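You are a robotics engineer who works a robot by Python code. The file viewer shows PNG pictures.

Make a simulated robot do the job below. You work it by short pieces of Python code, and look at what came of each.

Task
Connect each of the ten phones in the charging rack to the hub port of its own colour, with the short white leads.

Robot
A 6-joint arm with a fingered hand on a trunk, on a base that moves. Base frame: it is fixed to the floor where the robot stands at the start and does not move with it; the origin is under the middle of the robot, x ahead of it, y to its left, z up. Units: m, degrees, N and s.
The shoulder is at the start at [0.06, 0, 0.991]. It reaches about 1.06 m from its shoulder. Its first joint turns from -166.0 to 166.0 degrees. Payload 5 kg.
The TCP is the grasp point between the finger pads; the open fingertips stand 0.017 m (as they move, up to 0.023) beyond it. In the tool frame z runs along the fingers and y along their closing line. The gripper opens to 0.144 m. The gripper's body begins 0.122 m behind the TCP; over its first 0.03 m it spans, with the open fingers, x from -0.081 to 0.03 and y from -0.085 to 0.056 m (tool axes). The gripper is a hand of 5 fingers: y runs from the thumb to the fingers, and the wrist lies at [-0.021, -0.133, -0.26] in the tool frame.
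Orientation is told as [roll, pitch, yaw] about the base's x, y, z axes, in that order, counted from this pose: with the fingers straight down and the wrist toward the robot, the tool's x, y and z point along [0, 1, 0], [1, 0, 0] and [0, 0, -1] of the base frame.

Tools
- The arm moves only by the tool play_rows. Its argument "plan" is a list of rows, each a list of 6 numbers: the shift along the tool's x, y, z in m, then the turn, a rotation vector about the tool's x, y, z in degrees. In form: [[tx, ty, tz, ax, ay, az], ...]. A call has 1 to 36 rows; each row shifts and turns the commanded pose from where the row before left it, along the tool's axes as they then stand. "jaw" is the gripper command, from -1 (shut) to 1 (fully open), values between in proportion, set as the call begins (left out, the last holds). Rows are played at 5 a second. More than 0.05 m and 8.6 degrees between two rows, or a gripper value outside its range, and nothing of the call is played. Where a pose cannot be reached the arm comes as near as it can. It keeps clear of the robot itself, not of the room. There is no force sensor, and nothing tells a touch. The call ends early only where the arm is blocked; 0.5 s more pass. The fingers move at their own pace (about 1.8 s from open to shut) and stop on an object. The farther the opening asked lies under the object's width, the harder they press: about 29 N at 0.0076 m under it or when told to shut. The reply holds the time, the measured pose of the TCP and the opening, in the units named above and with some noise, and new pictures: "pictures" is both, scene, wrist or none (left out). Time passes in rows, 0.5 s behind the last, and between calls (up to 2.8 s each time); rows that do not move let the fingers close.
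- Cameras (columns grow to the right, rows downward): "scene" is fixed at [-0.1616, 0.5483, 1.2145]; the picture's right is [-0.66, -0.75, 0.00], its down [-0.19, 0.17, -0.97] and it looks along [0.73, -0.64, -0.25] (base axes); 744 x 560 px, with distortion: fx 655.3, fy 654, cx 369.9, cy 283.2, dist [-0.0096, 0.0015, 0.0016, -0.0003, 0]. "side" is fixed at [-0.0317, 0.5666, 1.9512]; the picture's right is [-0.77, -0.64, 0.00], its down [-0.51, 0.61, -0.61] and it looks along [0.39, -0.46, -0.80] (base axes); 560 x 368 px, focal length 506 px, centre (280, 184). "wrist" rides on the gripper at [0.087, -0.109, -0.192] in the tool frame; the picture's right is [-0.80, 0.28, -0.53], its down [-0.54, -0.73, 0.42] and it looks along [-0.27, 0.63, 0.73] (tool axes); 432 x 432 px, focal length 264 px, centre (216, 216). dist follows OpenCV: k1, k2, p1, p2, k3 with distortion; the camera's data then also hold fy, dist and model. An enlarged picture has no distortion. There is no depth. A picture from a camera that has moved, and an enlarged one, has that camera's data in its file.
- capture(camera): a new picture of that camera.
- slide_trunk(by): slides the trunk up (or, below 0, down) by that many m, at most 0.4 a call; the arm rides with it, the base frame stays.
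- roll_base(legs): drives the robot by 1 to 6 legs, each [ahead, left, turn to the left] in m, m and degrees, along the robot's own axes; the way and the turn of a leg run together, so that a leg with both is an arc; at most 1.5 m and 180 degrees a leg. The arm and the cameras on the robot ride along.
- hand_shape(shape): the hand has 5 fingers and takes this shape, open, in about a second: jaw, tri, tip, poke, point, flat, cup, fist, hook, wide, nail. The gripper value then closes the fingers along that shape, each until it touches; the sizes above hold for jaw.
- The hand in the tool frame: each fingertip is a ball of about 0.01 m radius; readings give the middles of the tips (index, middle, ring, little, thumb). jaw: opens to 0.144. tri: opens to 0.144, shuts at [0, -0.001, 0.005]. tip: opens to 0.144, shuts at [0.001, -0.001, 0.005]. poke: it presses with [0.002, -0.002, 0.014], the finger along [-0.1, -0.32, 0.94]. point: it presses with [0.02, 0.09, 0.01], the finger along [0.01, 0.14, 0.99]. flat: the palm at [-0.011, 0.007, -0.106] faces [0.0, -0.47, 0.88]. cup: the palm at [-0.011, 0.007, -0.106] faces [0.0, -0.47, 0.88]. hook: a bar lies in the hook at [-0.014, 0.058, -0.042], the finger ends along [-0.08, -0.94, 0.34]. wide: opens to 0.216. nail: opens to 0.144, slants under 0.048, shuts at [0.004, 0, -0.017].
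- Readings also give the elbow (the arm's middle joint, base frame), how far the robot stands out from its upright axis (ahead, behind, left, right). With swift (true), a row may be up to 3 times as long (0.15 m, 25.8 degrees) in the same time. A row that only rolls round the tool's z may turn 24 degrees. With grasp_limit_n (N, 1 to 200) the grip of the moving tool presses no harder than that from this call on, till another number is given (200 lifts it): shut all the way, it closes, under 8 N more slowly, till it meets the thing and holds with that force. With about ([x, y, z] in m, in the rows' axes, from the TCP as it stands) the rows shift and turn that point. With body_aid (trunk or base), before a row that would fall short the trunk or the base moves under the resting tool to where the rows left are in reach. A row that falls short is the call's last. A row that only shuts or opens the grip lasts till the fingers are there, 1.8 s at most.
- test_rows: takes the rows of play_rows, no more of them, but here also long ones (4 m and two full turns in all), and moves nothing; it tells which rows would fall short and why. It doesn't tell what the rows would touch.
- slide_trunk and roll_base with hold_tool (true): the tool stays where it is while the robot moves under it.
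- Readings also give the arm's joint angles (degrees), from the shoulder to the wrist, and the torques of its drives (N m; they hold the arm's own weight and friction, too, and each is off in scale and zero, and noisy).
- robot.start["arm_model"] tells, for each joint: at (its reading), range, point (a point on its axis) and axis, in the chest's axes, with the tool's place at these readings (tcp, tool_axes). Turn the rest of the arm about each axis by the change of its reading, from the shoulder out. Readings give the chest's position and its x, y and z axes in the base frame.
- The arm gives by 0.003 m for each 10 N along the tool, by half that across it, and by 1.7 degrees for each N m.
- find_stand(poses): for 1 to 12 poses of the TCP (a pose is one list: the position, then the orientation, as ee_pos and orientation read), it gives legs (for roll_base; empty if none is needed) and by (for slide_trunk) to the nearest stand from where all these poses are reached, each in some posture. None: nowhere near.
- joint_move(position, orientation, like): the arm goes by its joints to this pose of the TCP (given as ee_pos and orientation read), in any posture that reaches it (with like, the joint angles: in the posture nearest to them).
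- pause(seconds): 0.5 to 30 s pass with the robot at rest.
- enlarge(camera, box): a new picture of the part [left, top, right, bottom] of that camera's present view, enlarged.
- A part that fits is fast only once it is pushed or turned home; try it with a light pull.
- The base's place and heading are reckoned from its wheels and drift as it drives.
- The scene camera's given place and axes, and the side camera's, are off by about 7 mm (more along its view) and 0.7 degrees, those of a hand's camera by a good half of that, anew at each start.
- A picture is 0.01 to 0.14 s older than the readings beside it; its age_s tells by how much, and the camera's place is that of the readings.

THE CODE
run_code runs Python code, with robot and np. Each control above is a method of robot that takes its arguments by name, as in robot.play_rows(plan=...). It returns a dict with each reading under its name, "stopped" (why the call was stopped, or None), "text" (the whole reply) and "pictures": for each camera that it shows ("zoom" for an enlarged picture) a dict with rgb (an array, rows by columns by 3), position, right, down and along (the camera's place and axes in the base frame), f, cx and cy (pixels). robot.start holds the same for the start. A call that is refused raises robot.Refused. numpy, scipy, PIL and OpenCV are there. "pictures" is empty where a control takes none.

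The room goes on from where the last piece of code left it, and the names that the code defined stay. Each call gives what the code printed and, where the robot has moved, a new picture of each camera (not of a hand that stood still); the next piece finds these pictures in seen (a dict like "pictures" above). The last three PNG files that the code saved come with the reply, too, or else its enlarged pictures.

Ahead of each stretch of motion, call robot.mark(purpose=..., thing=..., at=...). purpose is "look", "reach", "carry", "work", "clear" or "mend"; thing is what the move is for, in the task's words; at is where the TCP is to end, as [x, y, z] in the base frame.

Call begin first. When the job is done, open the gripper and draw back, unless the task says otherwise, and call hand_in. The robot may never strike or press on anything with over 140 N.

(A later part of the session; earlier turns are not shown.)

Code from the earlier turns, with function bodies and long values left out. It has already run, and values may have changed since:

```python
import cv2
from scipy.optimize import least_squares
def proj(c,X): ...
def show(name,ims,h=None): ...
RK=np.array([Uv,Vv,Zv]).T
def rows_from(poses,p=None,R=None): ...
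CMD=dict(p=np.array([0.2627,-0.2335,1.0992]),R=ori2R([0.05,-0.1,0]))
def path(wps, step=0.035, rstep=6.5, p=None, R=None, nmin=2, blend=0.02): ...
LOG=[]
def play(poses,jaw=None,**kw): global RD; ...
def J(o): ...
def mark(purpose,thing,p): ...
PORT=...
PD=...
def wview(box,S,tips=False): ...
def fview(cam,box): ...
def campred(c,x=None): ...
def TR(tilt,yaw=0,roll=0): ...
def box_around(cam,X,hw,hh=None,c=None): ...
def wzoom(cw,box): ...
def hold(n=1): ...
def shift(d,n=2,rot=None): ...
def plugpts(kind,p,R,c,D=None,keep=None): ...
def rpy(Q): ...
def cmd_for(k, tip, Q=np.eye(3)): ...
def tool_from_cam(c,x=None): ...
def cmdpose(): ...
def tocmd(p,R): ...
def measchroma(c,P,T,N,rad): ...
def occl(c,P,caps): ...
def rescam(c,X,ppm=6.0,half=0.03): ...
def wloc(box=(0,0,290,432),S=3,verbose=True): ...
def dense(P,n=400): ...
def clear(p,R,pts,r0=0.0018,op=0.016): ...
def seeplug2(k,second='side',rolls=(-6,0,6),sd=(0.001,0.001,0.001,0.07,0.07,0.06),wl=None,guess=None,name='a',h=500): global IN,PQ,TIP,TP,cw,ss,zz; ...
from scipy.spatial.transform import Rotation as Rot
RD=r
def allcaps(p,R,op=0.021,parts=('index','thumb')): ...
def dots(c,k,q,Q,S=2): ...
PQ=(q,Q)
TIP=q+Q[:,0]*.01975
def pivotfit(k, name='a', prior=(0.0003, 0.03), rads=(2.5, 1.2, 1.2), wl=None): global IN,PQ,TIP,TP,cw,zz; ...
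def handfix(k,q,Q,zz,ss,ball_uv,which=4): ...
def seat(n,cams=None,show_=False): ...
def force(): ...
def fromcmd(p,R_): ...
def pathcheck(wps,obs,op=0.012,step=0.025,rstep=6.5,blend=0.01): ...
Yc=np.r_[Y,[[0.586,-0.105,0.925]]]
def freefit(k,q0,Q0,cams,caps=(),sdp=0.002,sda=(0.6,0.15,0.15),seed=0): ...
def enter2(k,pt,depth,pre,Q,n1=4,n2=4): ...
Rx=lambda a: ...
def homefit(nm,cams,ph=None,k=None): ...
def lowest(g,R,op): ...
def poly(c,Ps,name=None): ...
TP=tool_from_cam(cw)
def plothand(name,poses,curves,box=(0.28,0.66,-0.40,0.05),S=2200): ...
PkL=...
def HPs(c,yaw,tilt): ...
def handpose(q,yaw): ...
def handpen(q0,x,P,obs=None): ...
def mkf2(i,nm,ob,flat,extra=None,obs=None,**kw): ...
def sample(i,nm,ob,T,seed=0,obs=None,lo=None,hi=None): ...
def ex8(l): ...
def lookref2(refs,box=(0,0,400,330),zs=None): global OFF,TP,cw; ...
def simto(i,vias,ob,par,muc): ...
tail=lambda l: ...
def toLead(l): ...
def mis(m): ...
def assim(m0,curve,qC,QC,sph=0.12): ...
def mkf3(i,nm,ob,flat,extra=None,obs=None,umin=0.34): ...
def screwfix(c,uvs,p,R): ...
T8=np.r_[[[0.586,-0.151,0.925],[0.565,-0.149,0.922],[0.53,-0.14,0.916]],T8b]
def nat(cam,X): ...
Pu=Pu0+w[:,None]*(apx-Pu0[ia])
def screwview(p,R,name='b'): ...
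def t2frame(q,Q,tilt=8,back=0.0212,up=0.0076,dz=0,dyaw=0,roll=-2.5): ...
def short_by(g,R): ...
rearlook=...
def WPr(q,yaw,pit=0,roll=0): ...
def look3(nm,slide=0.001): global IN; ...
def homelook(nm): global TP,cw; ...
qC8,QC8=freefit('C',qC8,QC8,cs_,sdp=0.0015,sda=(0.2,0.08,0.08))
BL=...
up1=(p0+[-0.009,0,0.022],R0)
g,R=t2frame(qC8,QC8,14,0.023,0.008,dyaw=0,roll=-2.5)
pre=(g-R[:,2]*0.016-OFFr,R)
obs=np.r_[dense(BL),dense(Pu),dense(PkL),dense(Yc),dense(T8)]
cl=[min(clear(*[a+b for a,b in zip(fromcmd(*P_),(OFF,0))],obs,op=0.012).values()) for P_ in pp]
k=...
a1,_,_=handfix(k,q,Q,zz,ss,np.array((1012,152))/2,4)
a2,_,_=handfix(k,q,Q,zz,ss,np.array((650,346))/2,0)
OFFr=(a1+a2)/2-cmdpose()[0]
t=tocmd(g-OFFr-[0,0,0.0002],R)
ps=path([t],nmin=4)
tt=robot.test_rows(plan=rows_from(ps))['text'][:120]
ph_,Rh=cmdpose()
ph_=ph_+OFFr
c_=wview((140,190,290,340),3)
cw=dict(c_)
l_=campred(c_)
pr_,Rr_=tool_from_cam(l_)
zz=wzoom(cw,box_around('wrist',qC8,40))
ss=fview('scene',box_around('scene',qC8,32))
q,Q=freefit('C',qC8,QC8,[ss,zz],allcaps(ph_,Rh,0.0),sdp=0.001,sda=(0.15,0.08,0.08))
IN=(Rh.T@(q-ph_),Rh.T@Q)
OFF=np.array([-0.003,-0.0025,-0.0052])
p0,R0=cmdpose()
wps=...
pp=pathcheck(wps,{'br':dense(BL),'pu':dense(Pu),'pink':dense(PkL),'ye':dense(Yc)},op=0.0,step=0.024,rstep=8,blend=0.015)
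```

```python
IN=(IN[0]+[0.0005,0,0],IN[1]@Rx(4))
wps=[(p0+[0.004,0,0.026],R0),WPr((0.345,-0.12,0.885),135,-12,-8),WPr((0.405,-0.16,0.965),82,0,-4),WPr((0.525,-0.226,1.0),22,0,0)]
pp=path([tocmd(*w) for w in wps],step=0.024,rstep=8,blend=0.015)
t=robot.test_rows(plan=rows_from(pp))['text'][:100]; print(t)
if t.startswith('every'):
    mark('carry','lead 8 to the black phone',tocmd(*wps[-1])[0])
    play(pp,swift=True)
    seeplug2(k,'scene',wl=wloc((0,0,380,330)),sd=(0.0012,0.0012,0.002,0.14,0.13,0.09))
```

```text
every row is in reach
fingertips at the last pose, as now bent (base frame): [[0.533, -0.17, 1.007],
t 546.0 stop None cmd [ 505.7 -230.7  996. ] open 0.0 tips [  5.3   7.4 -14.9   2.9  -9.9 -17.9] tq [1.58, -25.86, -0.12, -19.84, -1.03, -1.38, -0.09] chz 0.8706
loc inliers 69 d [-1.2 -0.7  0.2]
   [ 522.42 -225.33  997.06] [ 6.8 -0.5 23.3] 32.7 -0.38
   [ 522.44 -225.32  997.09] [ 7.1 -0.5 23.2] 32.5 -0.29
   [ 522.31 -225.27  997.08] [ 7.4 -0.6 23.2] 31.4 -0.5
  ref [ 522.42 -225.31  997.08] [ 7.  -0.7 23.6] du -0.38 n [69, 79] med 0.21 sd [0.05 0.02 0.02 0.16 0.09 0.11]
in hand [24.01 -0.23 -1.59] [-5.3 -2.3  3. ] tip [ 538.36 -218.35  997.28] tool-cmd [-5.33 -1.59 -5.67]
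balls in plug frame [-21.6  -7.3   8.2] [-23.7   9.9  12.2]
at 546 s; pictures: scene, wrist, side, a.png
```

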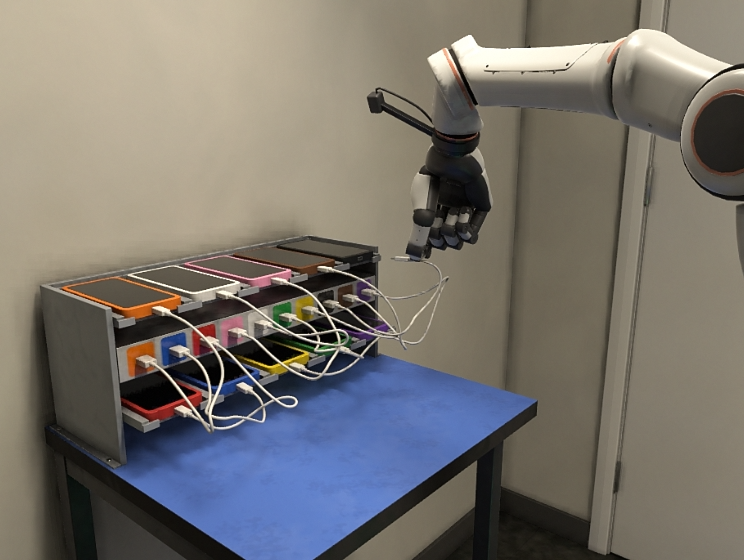

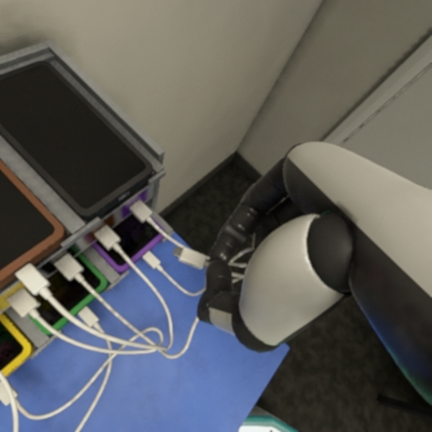

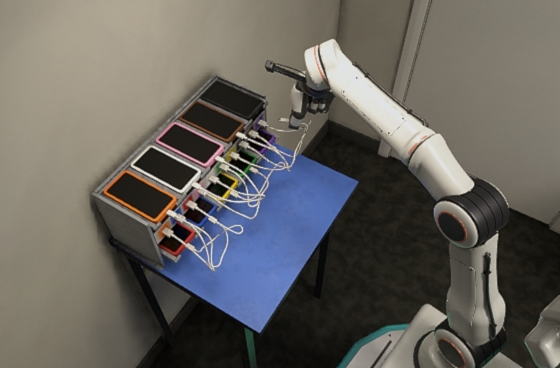

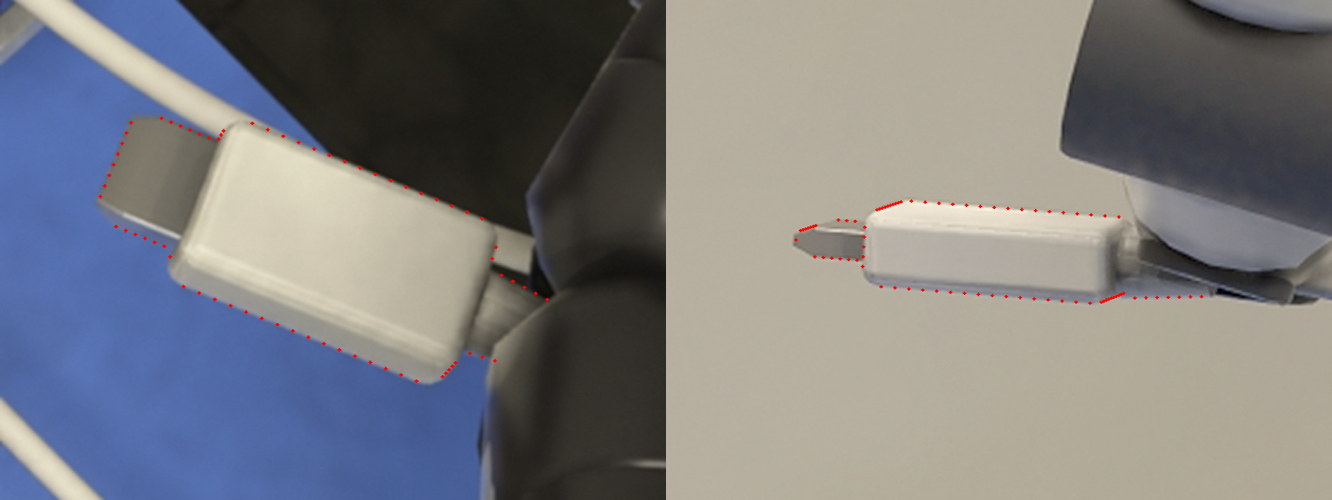

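```python
pe=PORT['Pblack']; port=pe.copy(); i1=screwview(*TP); TPv=TP; CMv=cmdpose(); 
t=robot.test_rows(plan=rows_from([cmd_for(k,pe+[d,0,0]) for d in (-0.014,0.004,0.02)]))['text'][:100]; print(t)
OFF=TP[0]-cmdpose()[0]; _=pathcheck([fromcmd(*cmd_for(k,pe+[-0.014,0,0])),fromcmd(*cmd_for(k,pe+[0.008,0,0]))],{'br':dense(BL),'pu':dense(Pu)},op=0.0,step=0.022,rstep=6.3)
if t.startswith('every'):
    mark('carry','lead 8 to the black phone',cmd_for(k,pe+[-0.014,0,0])[0])
    play(path([cmd_for(k,pe+[-0.014,0,0])],step=0.022,rstep=6.3,blend=0.01))
    IN=pivotfit(k,rads=(5,2,1.2),prior=(0.0003,0.005),wl=wloc((0,0,330,432))); print('tip-port',np.round((TIP-port)*1e3,2))
    i2=screwview(*TP)
    ss=fview('scene',box_around('scene',port+[-0.012,0,0],28)); sd_=fview('side',box_around('side',port+[-0.012,0,0],20))
    show('b',[dots(ss,k,*PQ),dots(sd_,k,*PQ)],600); show('c',[i1,i2],500); print(np.array(RD['ee_pos'])-CMD['p'],np.array(LOG[-2][1]['ee_pos'])-LOG[-2][0]['p'])
```

```text
screws right/down mm [[-0.4, 0.83], [-0.46, 0.83]]
every row is in reach
fingertips at the last pose, as now bent (base frame): [[0.614, -0.148, 0.997]
[ 503 -233  985] 15 br thu 79 | pu ind 40 rack 75.4 cam [ 527 -155 1212]
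[ 513 -231  982] 10 br thu 69 | pu mid 42 rack 68.7 cam [ 544 -149 1207]
[ 526 -229  978] 4 br thu 58 | pu rin 43 rack 59.9 cam [ 565 -144 1200]
[ 539 -227  975] -2 br thu 49 | pu rin 42 rack 51.2 cam [ 586 -140 1194]
[ 554 -226  973] -4 br thu 44 | pu rin 44 rack 37.9 cam [ 605 -138 1192]
[ 566 -226  973] -4 br thu 42 | pu rin 48 rack 26.1 cam [ 617 -138 1192]
t 547.5 stop None cmd [ 558.8 -221.1  984.8] open 0.0 tips [  6.2   7.8 -15.5   2.9  -9.9 -17.9] tq [1.24, -28.7, 0.54, -18.83, -2.0, -1.32, -0.02] chz 0.8713
loc inliers 50 d [-2.1 -0.9 -1.5]
slide 0.56 side 0.25 pivot -2.2 roll -0.0 n 65 med 0.32 n dir [-0.   -0.92  0.39] tip [ 594.73 -223.39  984.87] [0.1 0.8 1.9] tool-cmd [-5.04 -1.74 -6.23]
tip-port [-13.02   1.03  -1.15]
screws right/down mm [[-0.24, -0.71], [-0.05, -0.61]]
[-0.0023 -0.0028 -0.0066] [-0.0021 -0.0033 -0.0062]
at 547 s; pictures: scene, wrist, side, a.png, b.png, c.png
```

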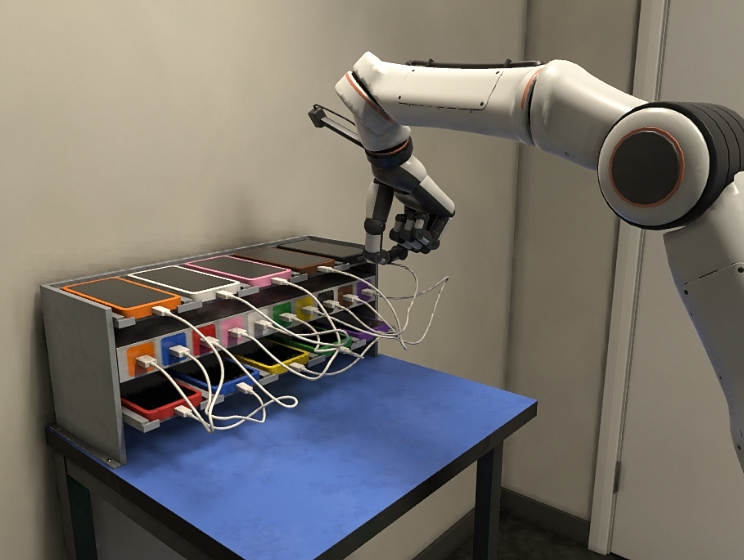

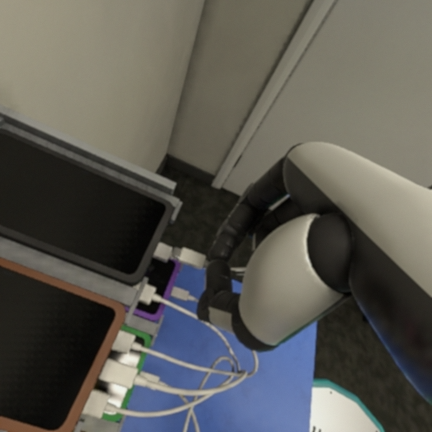

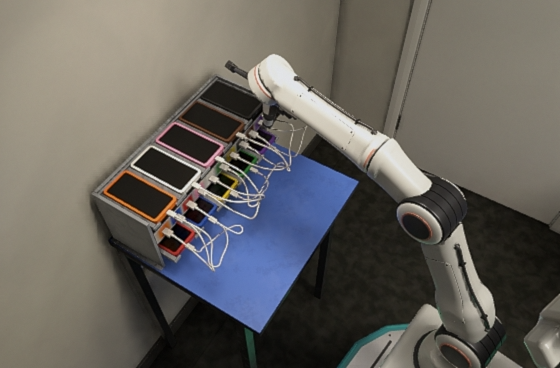

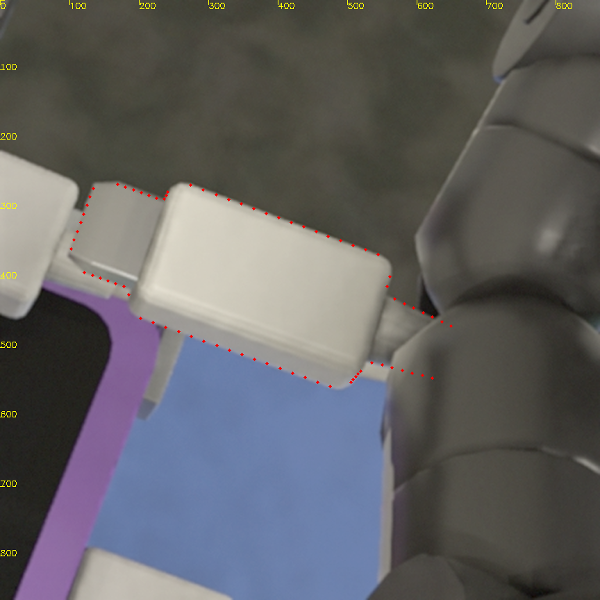

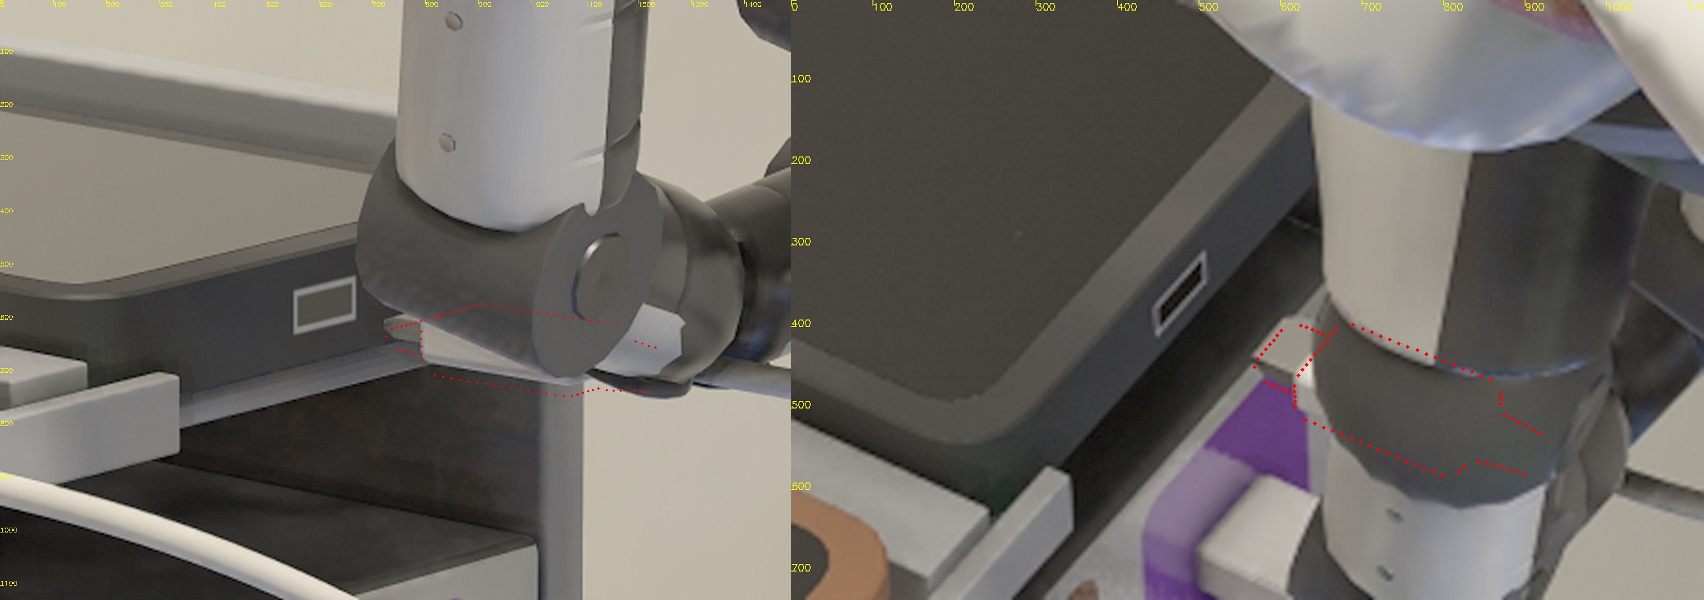

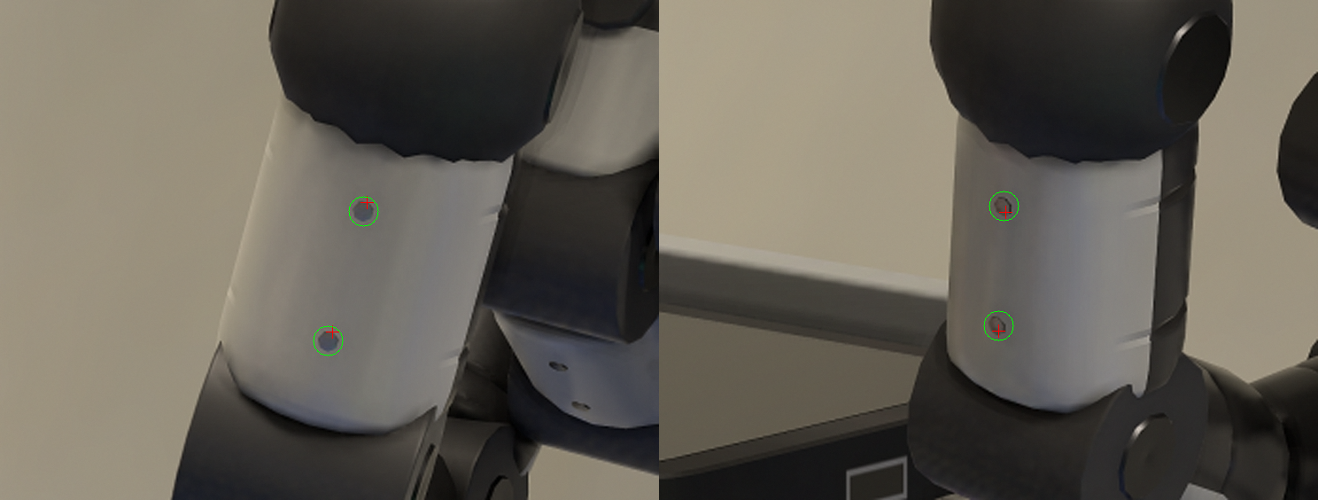

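```python
q_,Q_=PQ; caps=allcaps(*TP,0.0)
ss=fview('scene',box_around('scene',port+[-0.010,0,0],14)); sd_=fview('side',box_around('side',port+[-0.010,0,0],12))
def plugfix(k,q0,Q0,cams,caps,d0=np.zeros(3)):
    x=np.r_[d0,0,0,0]; un=lambda x:(q0+x[:3],Rot.from_rotvec(x[3:]).as_matrix()@Q0); cs=[rescam(c,q0,6.0) for c in cams]
    for rad in (5,3,1.5):
        ms=[]
        for c in cs:
            P,T,N,part,keep=plugpts(k,*un(x),c); m,nn,ok=measchroma(c,P,T,N,rad); ok&=~occl(c,P,caps); ms.append((keep,m,nn,ok))
        f=lambda x:np.concatenate([np.sum((proj(c,plugpts(k,*un(x),c,keep=keep)[0])-m)*nn,1)[ok] for c,(keep,m,nn,ok) in zip(cs,ms)]+[(x[:3]-d0)/0.002*.5,x[3:]/0.02*.5])
        x=least_squares(f,x,loss='cauchy',f_scale=.6,x_scale=[1e-3]*3+[.05]*3).x
    print('shift',np.round(x[:3]*1e3,2),np.round(np.degrees(x[3:]),1),[int(m[3].sum()) for m in ms]); return un(x)
q2,Q2=plugfix(k,q_,Q_,[ss,sd_],caps,np.array([0,0.0005,0.0013])); tip2=q2+Q2[:,0]*(PD['C']['l']+PD['C']['ml']); print('tip-port',np.round((tip2-port)*1e3,2),rpy(Q2))
def portdots(c,im,P):
    for uv in proj(c,P+np.array([[0,sy*0.0057,sz*0.0028] for sy in (-1,0,1) for sz in (-1,0,1)]))*im.shape[0]/c['rgb'].shape[0]: cv2.circle(im,(int(uv[0]),int(uv[1])),3,(0,255,0),-1)
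    return im
show('a',[portdots(ss,dots(ss,k,q2,Q2),port)],900); show('b',[portdots(sd_,dots(sd_,k,q2,Q2),port)],736)
```

```text
shift [0.  0.5 1.3] [0. 0. 0.] [0, 0]
tip-port [-13.02   1.53   0.15] [0.1 0.8 1.9]
at 547 s; pictures: a.png, b.png
```

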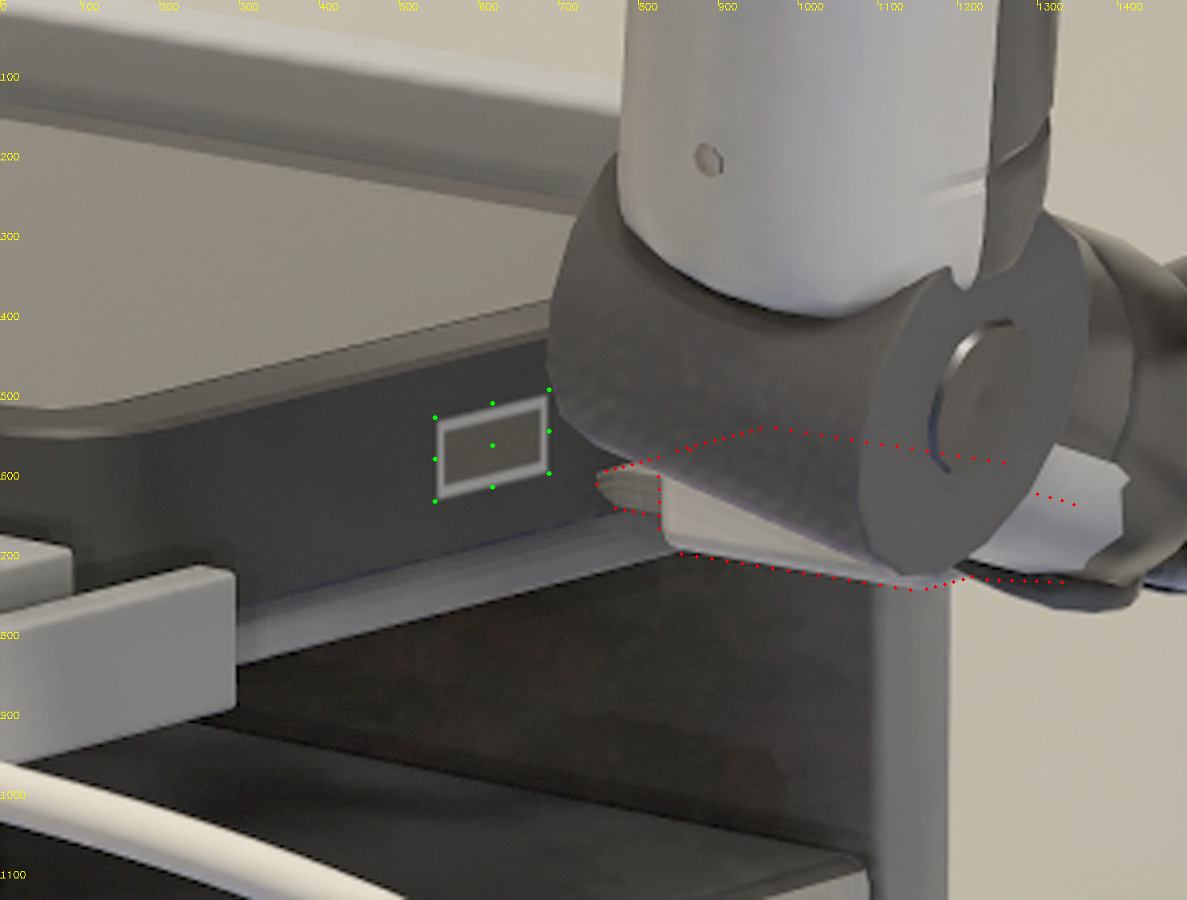

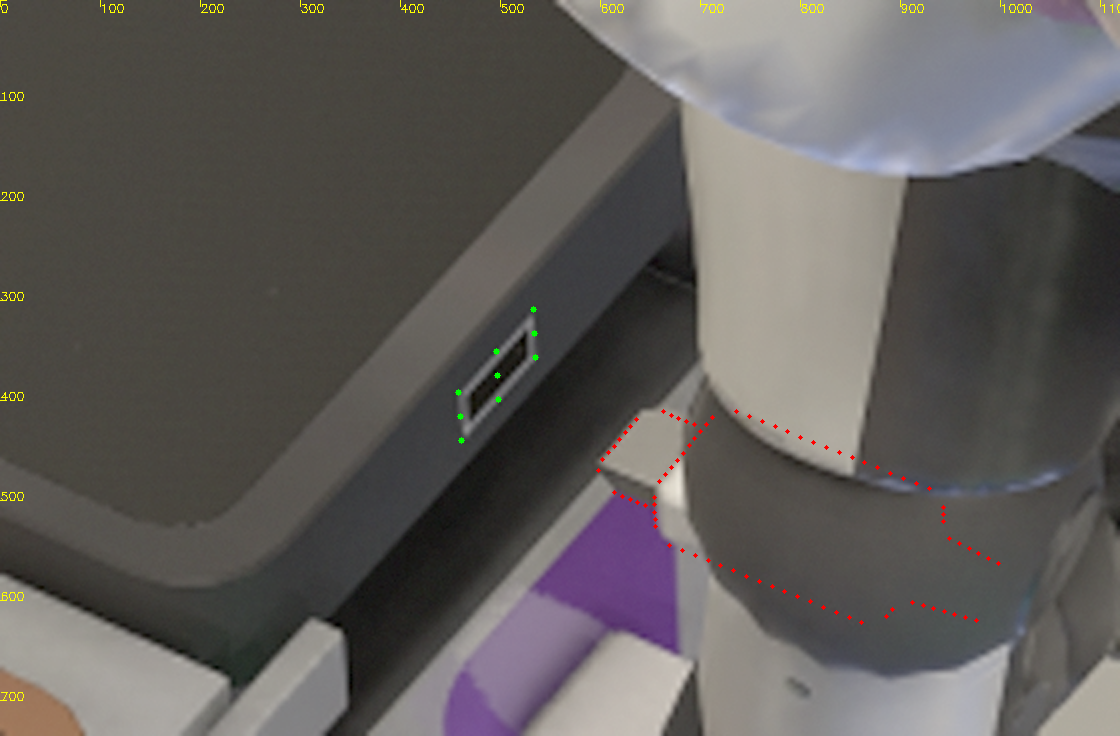

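```python
TP=(TP[0]+[0,0.0005,0.0015],TP[1])
mark('work','lead 8 into the black phone',cmd_for(k,port+[0.004,0,0])[0])
T0=np.array(RD['joint torques'])
play(enter2(k,port+[0,0.0003,-0.0002],0.004,-0.002,Rx(0)))
look3('Pblack')
ss=fview('scene',box_around('scene',port+[-0.010,0,0],14)); sd_=fview('side',box_around('side',port+[-0.010,0,0],12)); show('b',[ss,sd_],560)
```

```text
t 549.6 stop None cmd [ 576.  -220.9  983.6] open 0.0 tips [  5.9   8.  -14.6   2.5 -10.4 -18.3] tq [0.18, -29.16, 0.18, -19.13, -2.08, -1.87, 0.06] chz 0.8713
loc inliers 35 d [-0.6 -1.6  0.3]
slide -0.94 side -0.18 pivot 1.7 roll 0.0 n 52 med 0.18 n dir [ 0.01 -0.92  0.38] tip [ 609.99 -224.96  985.24] [ 0.1 -0.6 -1.1] tool-cmd [-4.94 -1.58 -5.58]
tip-port [ 2.24 -0.53 -0.78] F 2.7 [-3.6 -3.7 -6.4]
phone (wrist) [1423.79   -0.02    0.01]
at 550 s; pictures: scene, wrist, side, a.png, b.png
```

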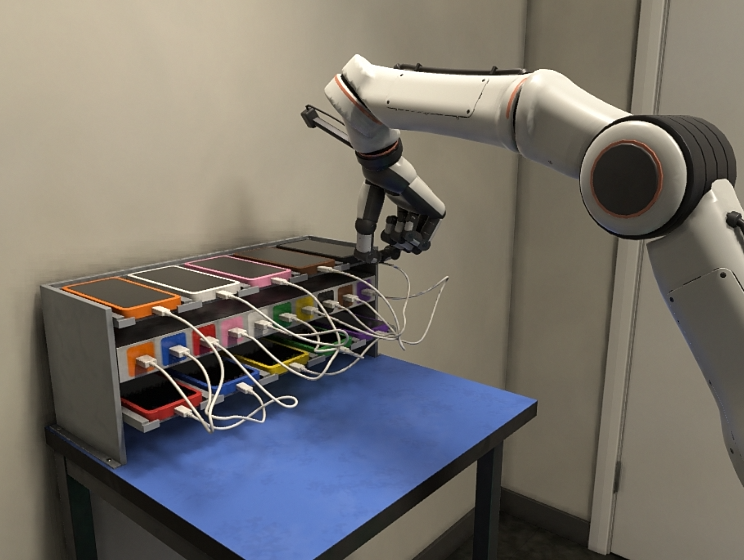

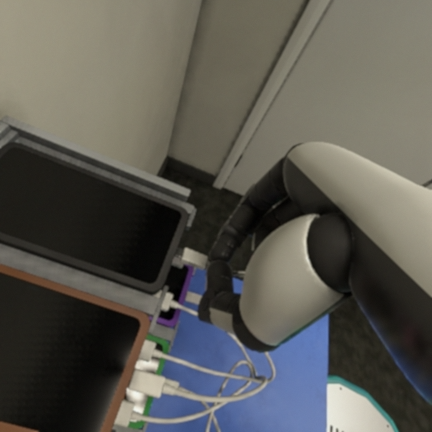

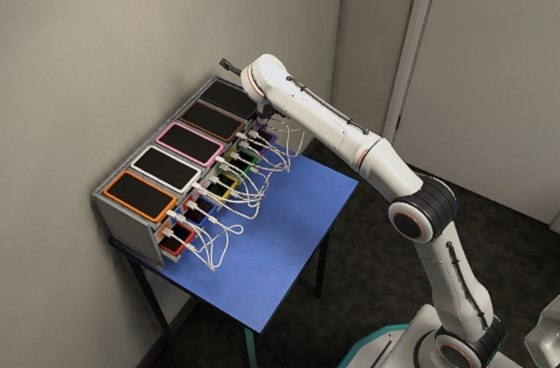

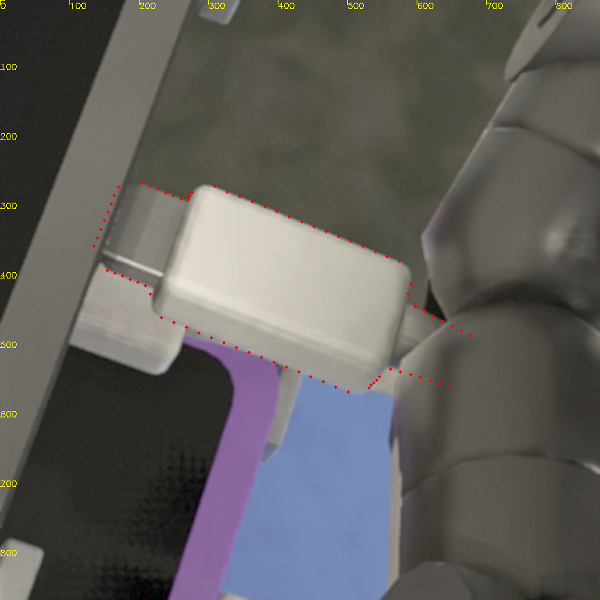

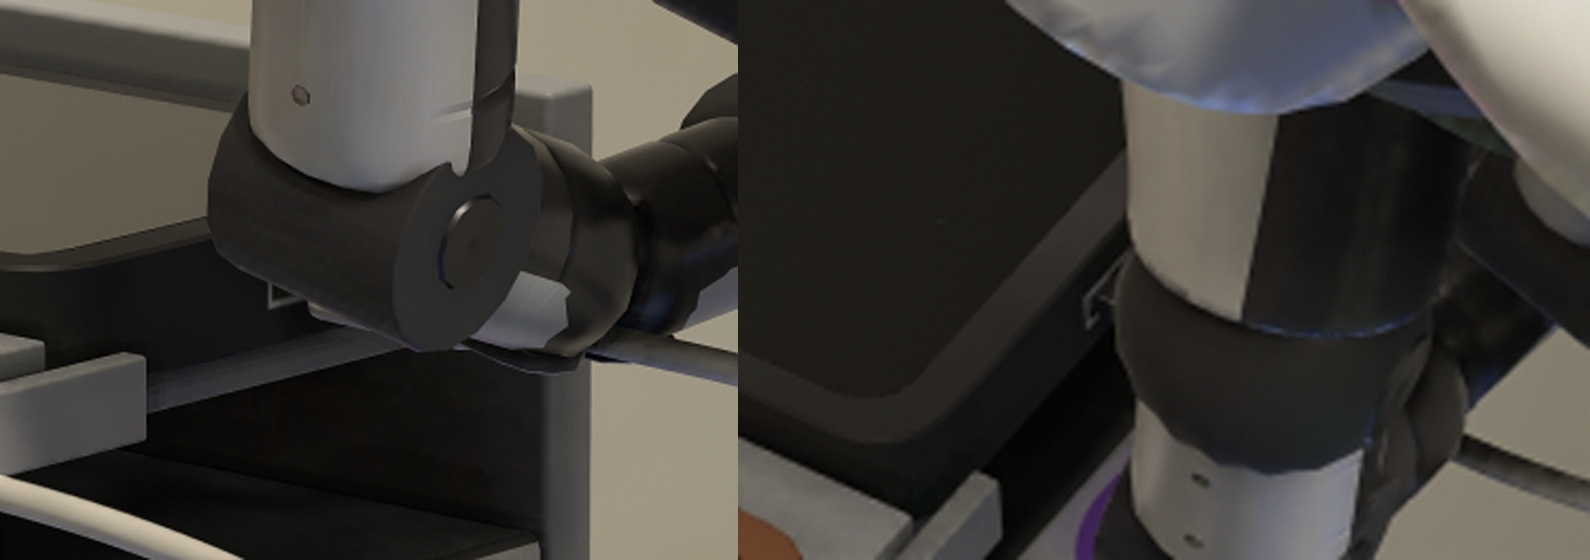

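```python
play(shift([0.0038,-0.0001,-0.0003],3)); look3('Pblack',0.0007)
ss=fview('scene',box_around('scene',port+[-0.010,0,0],14)); sd_=fview('side',box_around('side',port+[-0.010,0,0],12)); show('b',[ss,sd_],560)
```

```text
t 550.6 stop None cmd [ 579.8 -221.   983.3] open 0.0 tips [  5.9   8.  -14.6   2.5 -10.4 -18.3] tq [-0.39, -29.42, -0.18, -19.11, -1.79, -2.62, 0.33] chz 0.8713
loc inliers 35 d [-3.7 -1.3 -0.3]
slide -0.93 side 0.11 pivot -0.8 roll 0.0 n 51 med 0.14 n dir [-0.03 -0.92  0.39] tip [ 609.95 -224.81  984.73] [-0.  -0.9 -0.6] tool-cmd [-7.09 -1.63 -6.  ]
tip-port [ 2.19 -0.39 -1.29] F 7.0 [-4.8 -2.5 -6.8]
phone (wrist) [ 0.03  0.07 -0.15]
at 551 s; pictures: scene, wrist, side, a.png, b.png
```

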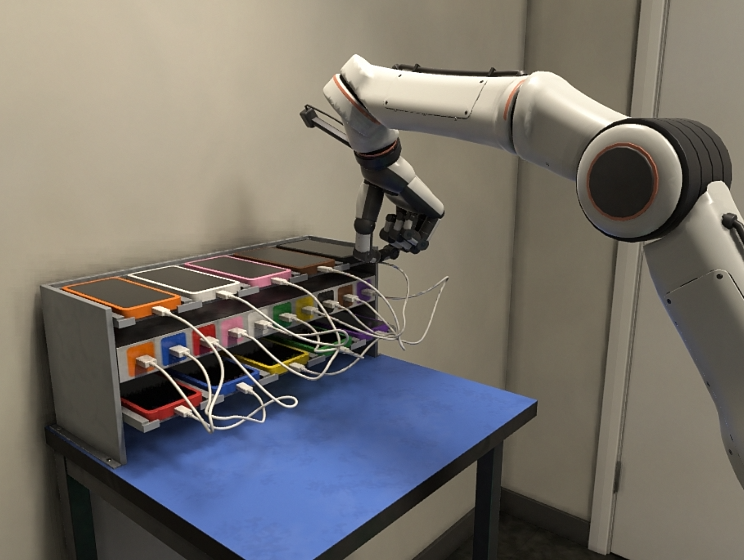

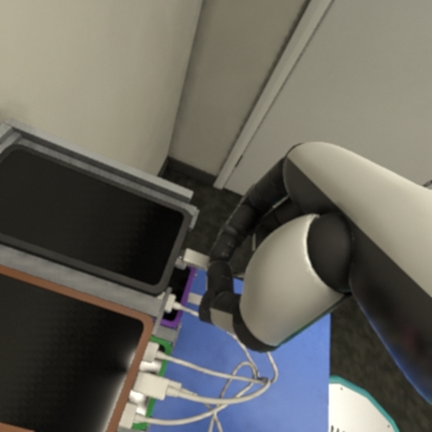

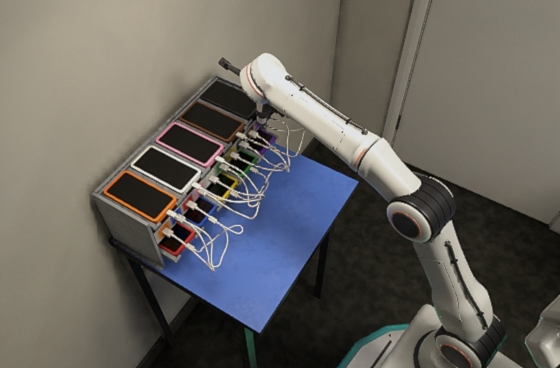

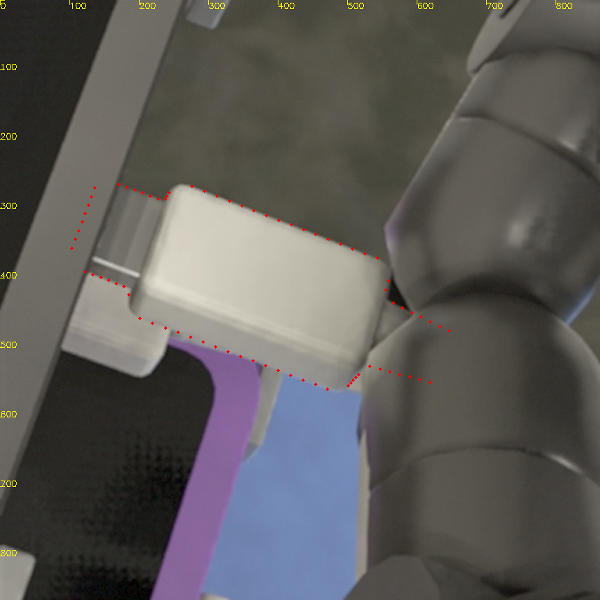

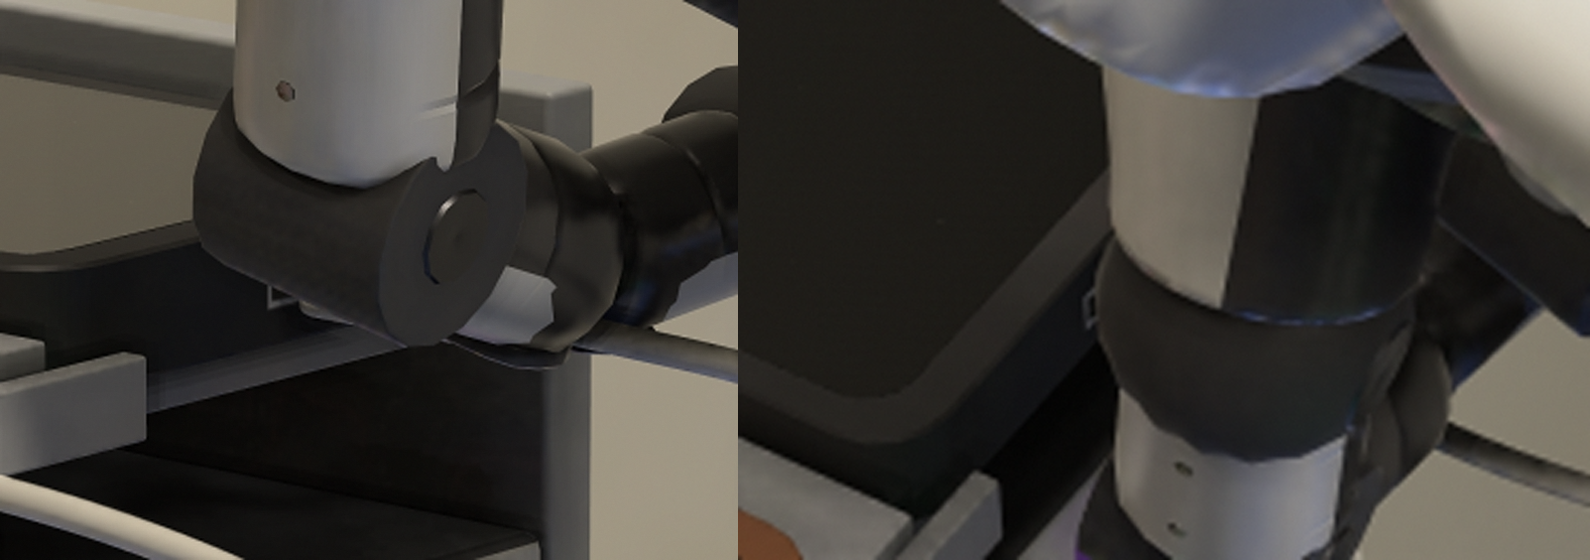

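```python
print(RD['clock'], np.round(cmdpose()[0]*1e3,1), force())
mark('work','lead 8 into the black phone',CMD['p']+RK@np.array([0.0085,0,-0.0006]))
play(shift([0.0085,0,-0.0006],4)); show('a',homelook('Pblack'),600)
ss=fview('scene',box_around('scene',port+[-0.010,0,0],14)); show('b',[ss],560)
```

```text
550.6 [ 579.8 -221.   983.3] 7.0
t 551.8 stop None cmd [ 588.4 -220.9  982.7] open 0.0 tips [  5.9   8.  -14.6   2.  -10.  -18.4] tq [-3.31, -28.13, -0.23, -22.41, -1.07, -4.29, 0.64] chz 0.8699
loc inliers 37 d [-4.5 -1.2 -1.2]
tool-cmd [-10.42  -2.95  -5.12] F 18.8
phone (wrist) [ 0.03 -0.35  0.29] (scene) [-0.01 -6.79  7.23]
Pblack front face - port [ 0.76 -0.08 -0.58] [ 0.3  2.  -0.2] [36]
at 552 s; pictures: scene, wrist, side, a.png, b.png
```

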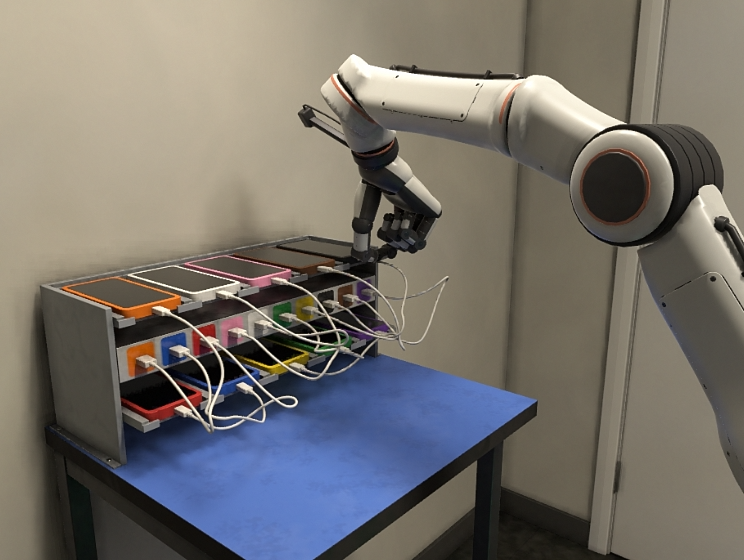

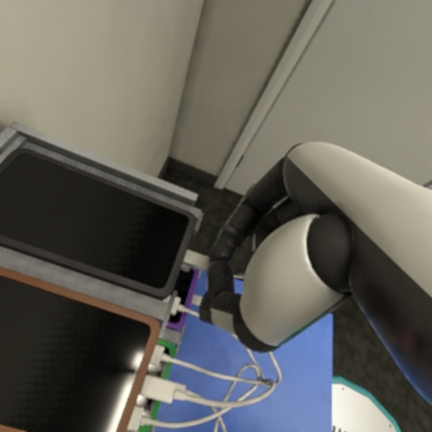

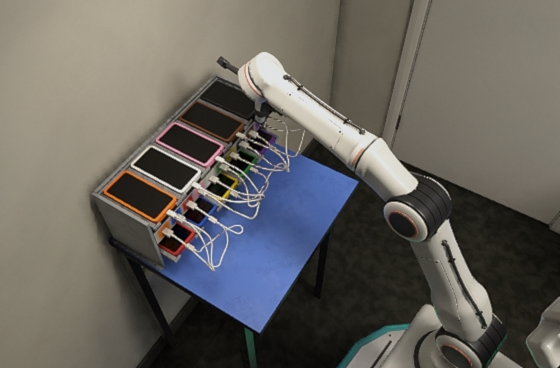

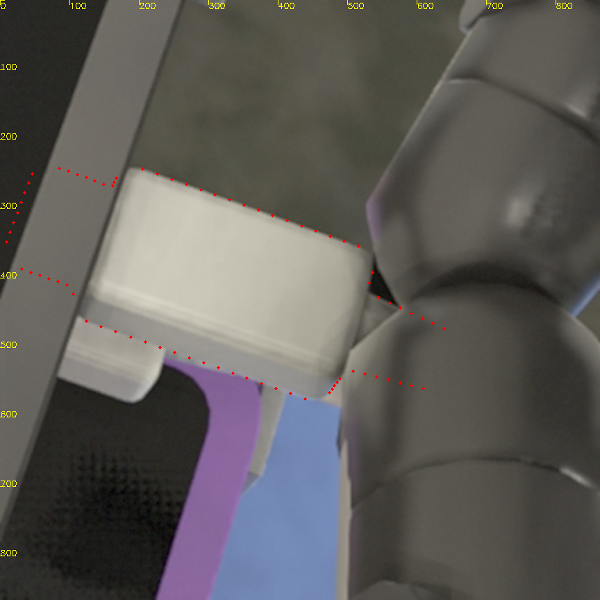

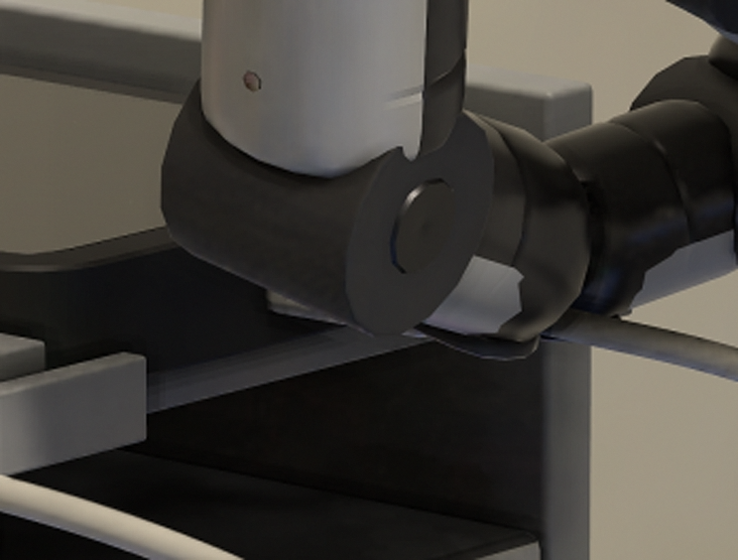

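```python
p0,R0=cmdpose()
print(p0,R0)
robot.mark(purpose='work',thing='white lead in the black phone (light pull check)',at=[float(x) for x in tocmd(p0+np.array([-0.0105,0,0.001]),R0)[0]] if False else [float(x) for x in RD['ee_pos']])
import inspect
```

```text
[ 0.5884 -0.2209  0.9827] [[ 0.9703 -0.0862  0.2258]
 [-0.1029 -0.9927  0.063 ]
 [ 0.2187 -0.0844 -0.9721]]
at 552 s; pictures: none, as the robot has not moved
```

```python
p0,R0=cmdpose()
mark('work','white lead in the black phone (light pull check)',tocmd(p0+np.array([-0.0105,0,0.001]),R0)[0])
play(shift([-0.0105,0,0.001],3)); show('a',homelook('Pblack'),600)
```

```text
t 552.9 stop None cmd [ 577.8 -221.   983.7] open 0.0 tips [  5.9   8.  -14.6   2.8 -10.3 -16.3] tq [1.5, -30.21, -0.03, -17.97, -2.45, -0.78, -0.12] chz 0.8711
loc inliers 46 d [-0.3 -1.   1.7]
tool-cmd [-2.32 -1.77 -4.76] F -4.0
phone (wrist) [0.03 0.01 0.05] (scene) [-0.01 -6.28  7.4 ]
Pblack front face - port [0.56 0.27 0.45] [ 0.1  0.7 -1.1] [40]
at 553 s; pictures: scene, wrist, side, a.png
```

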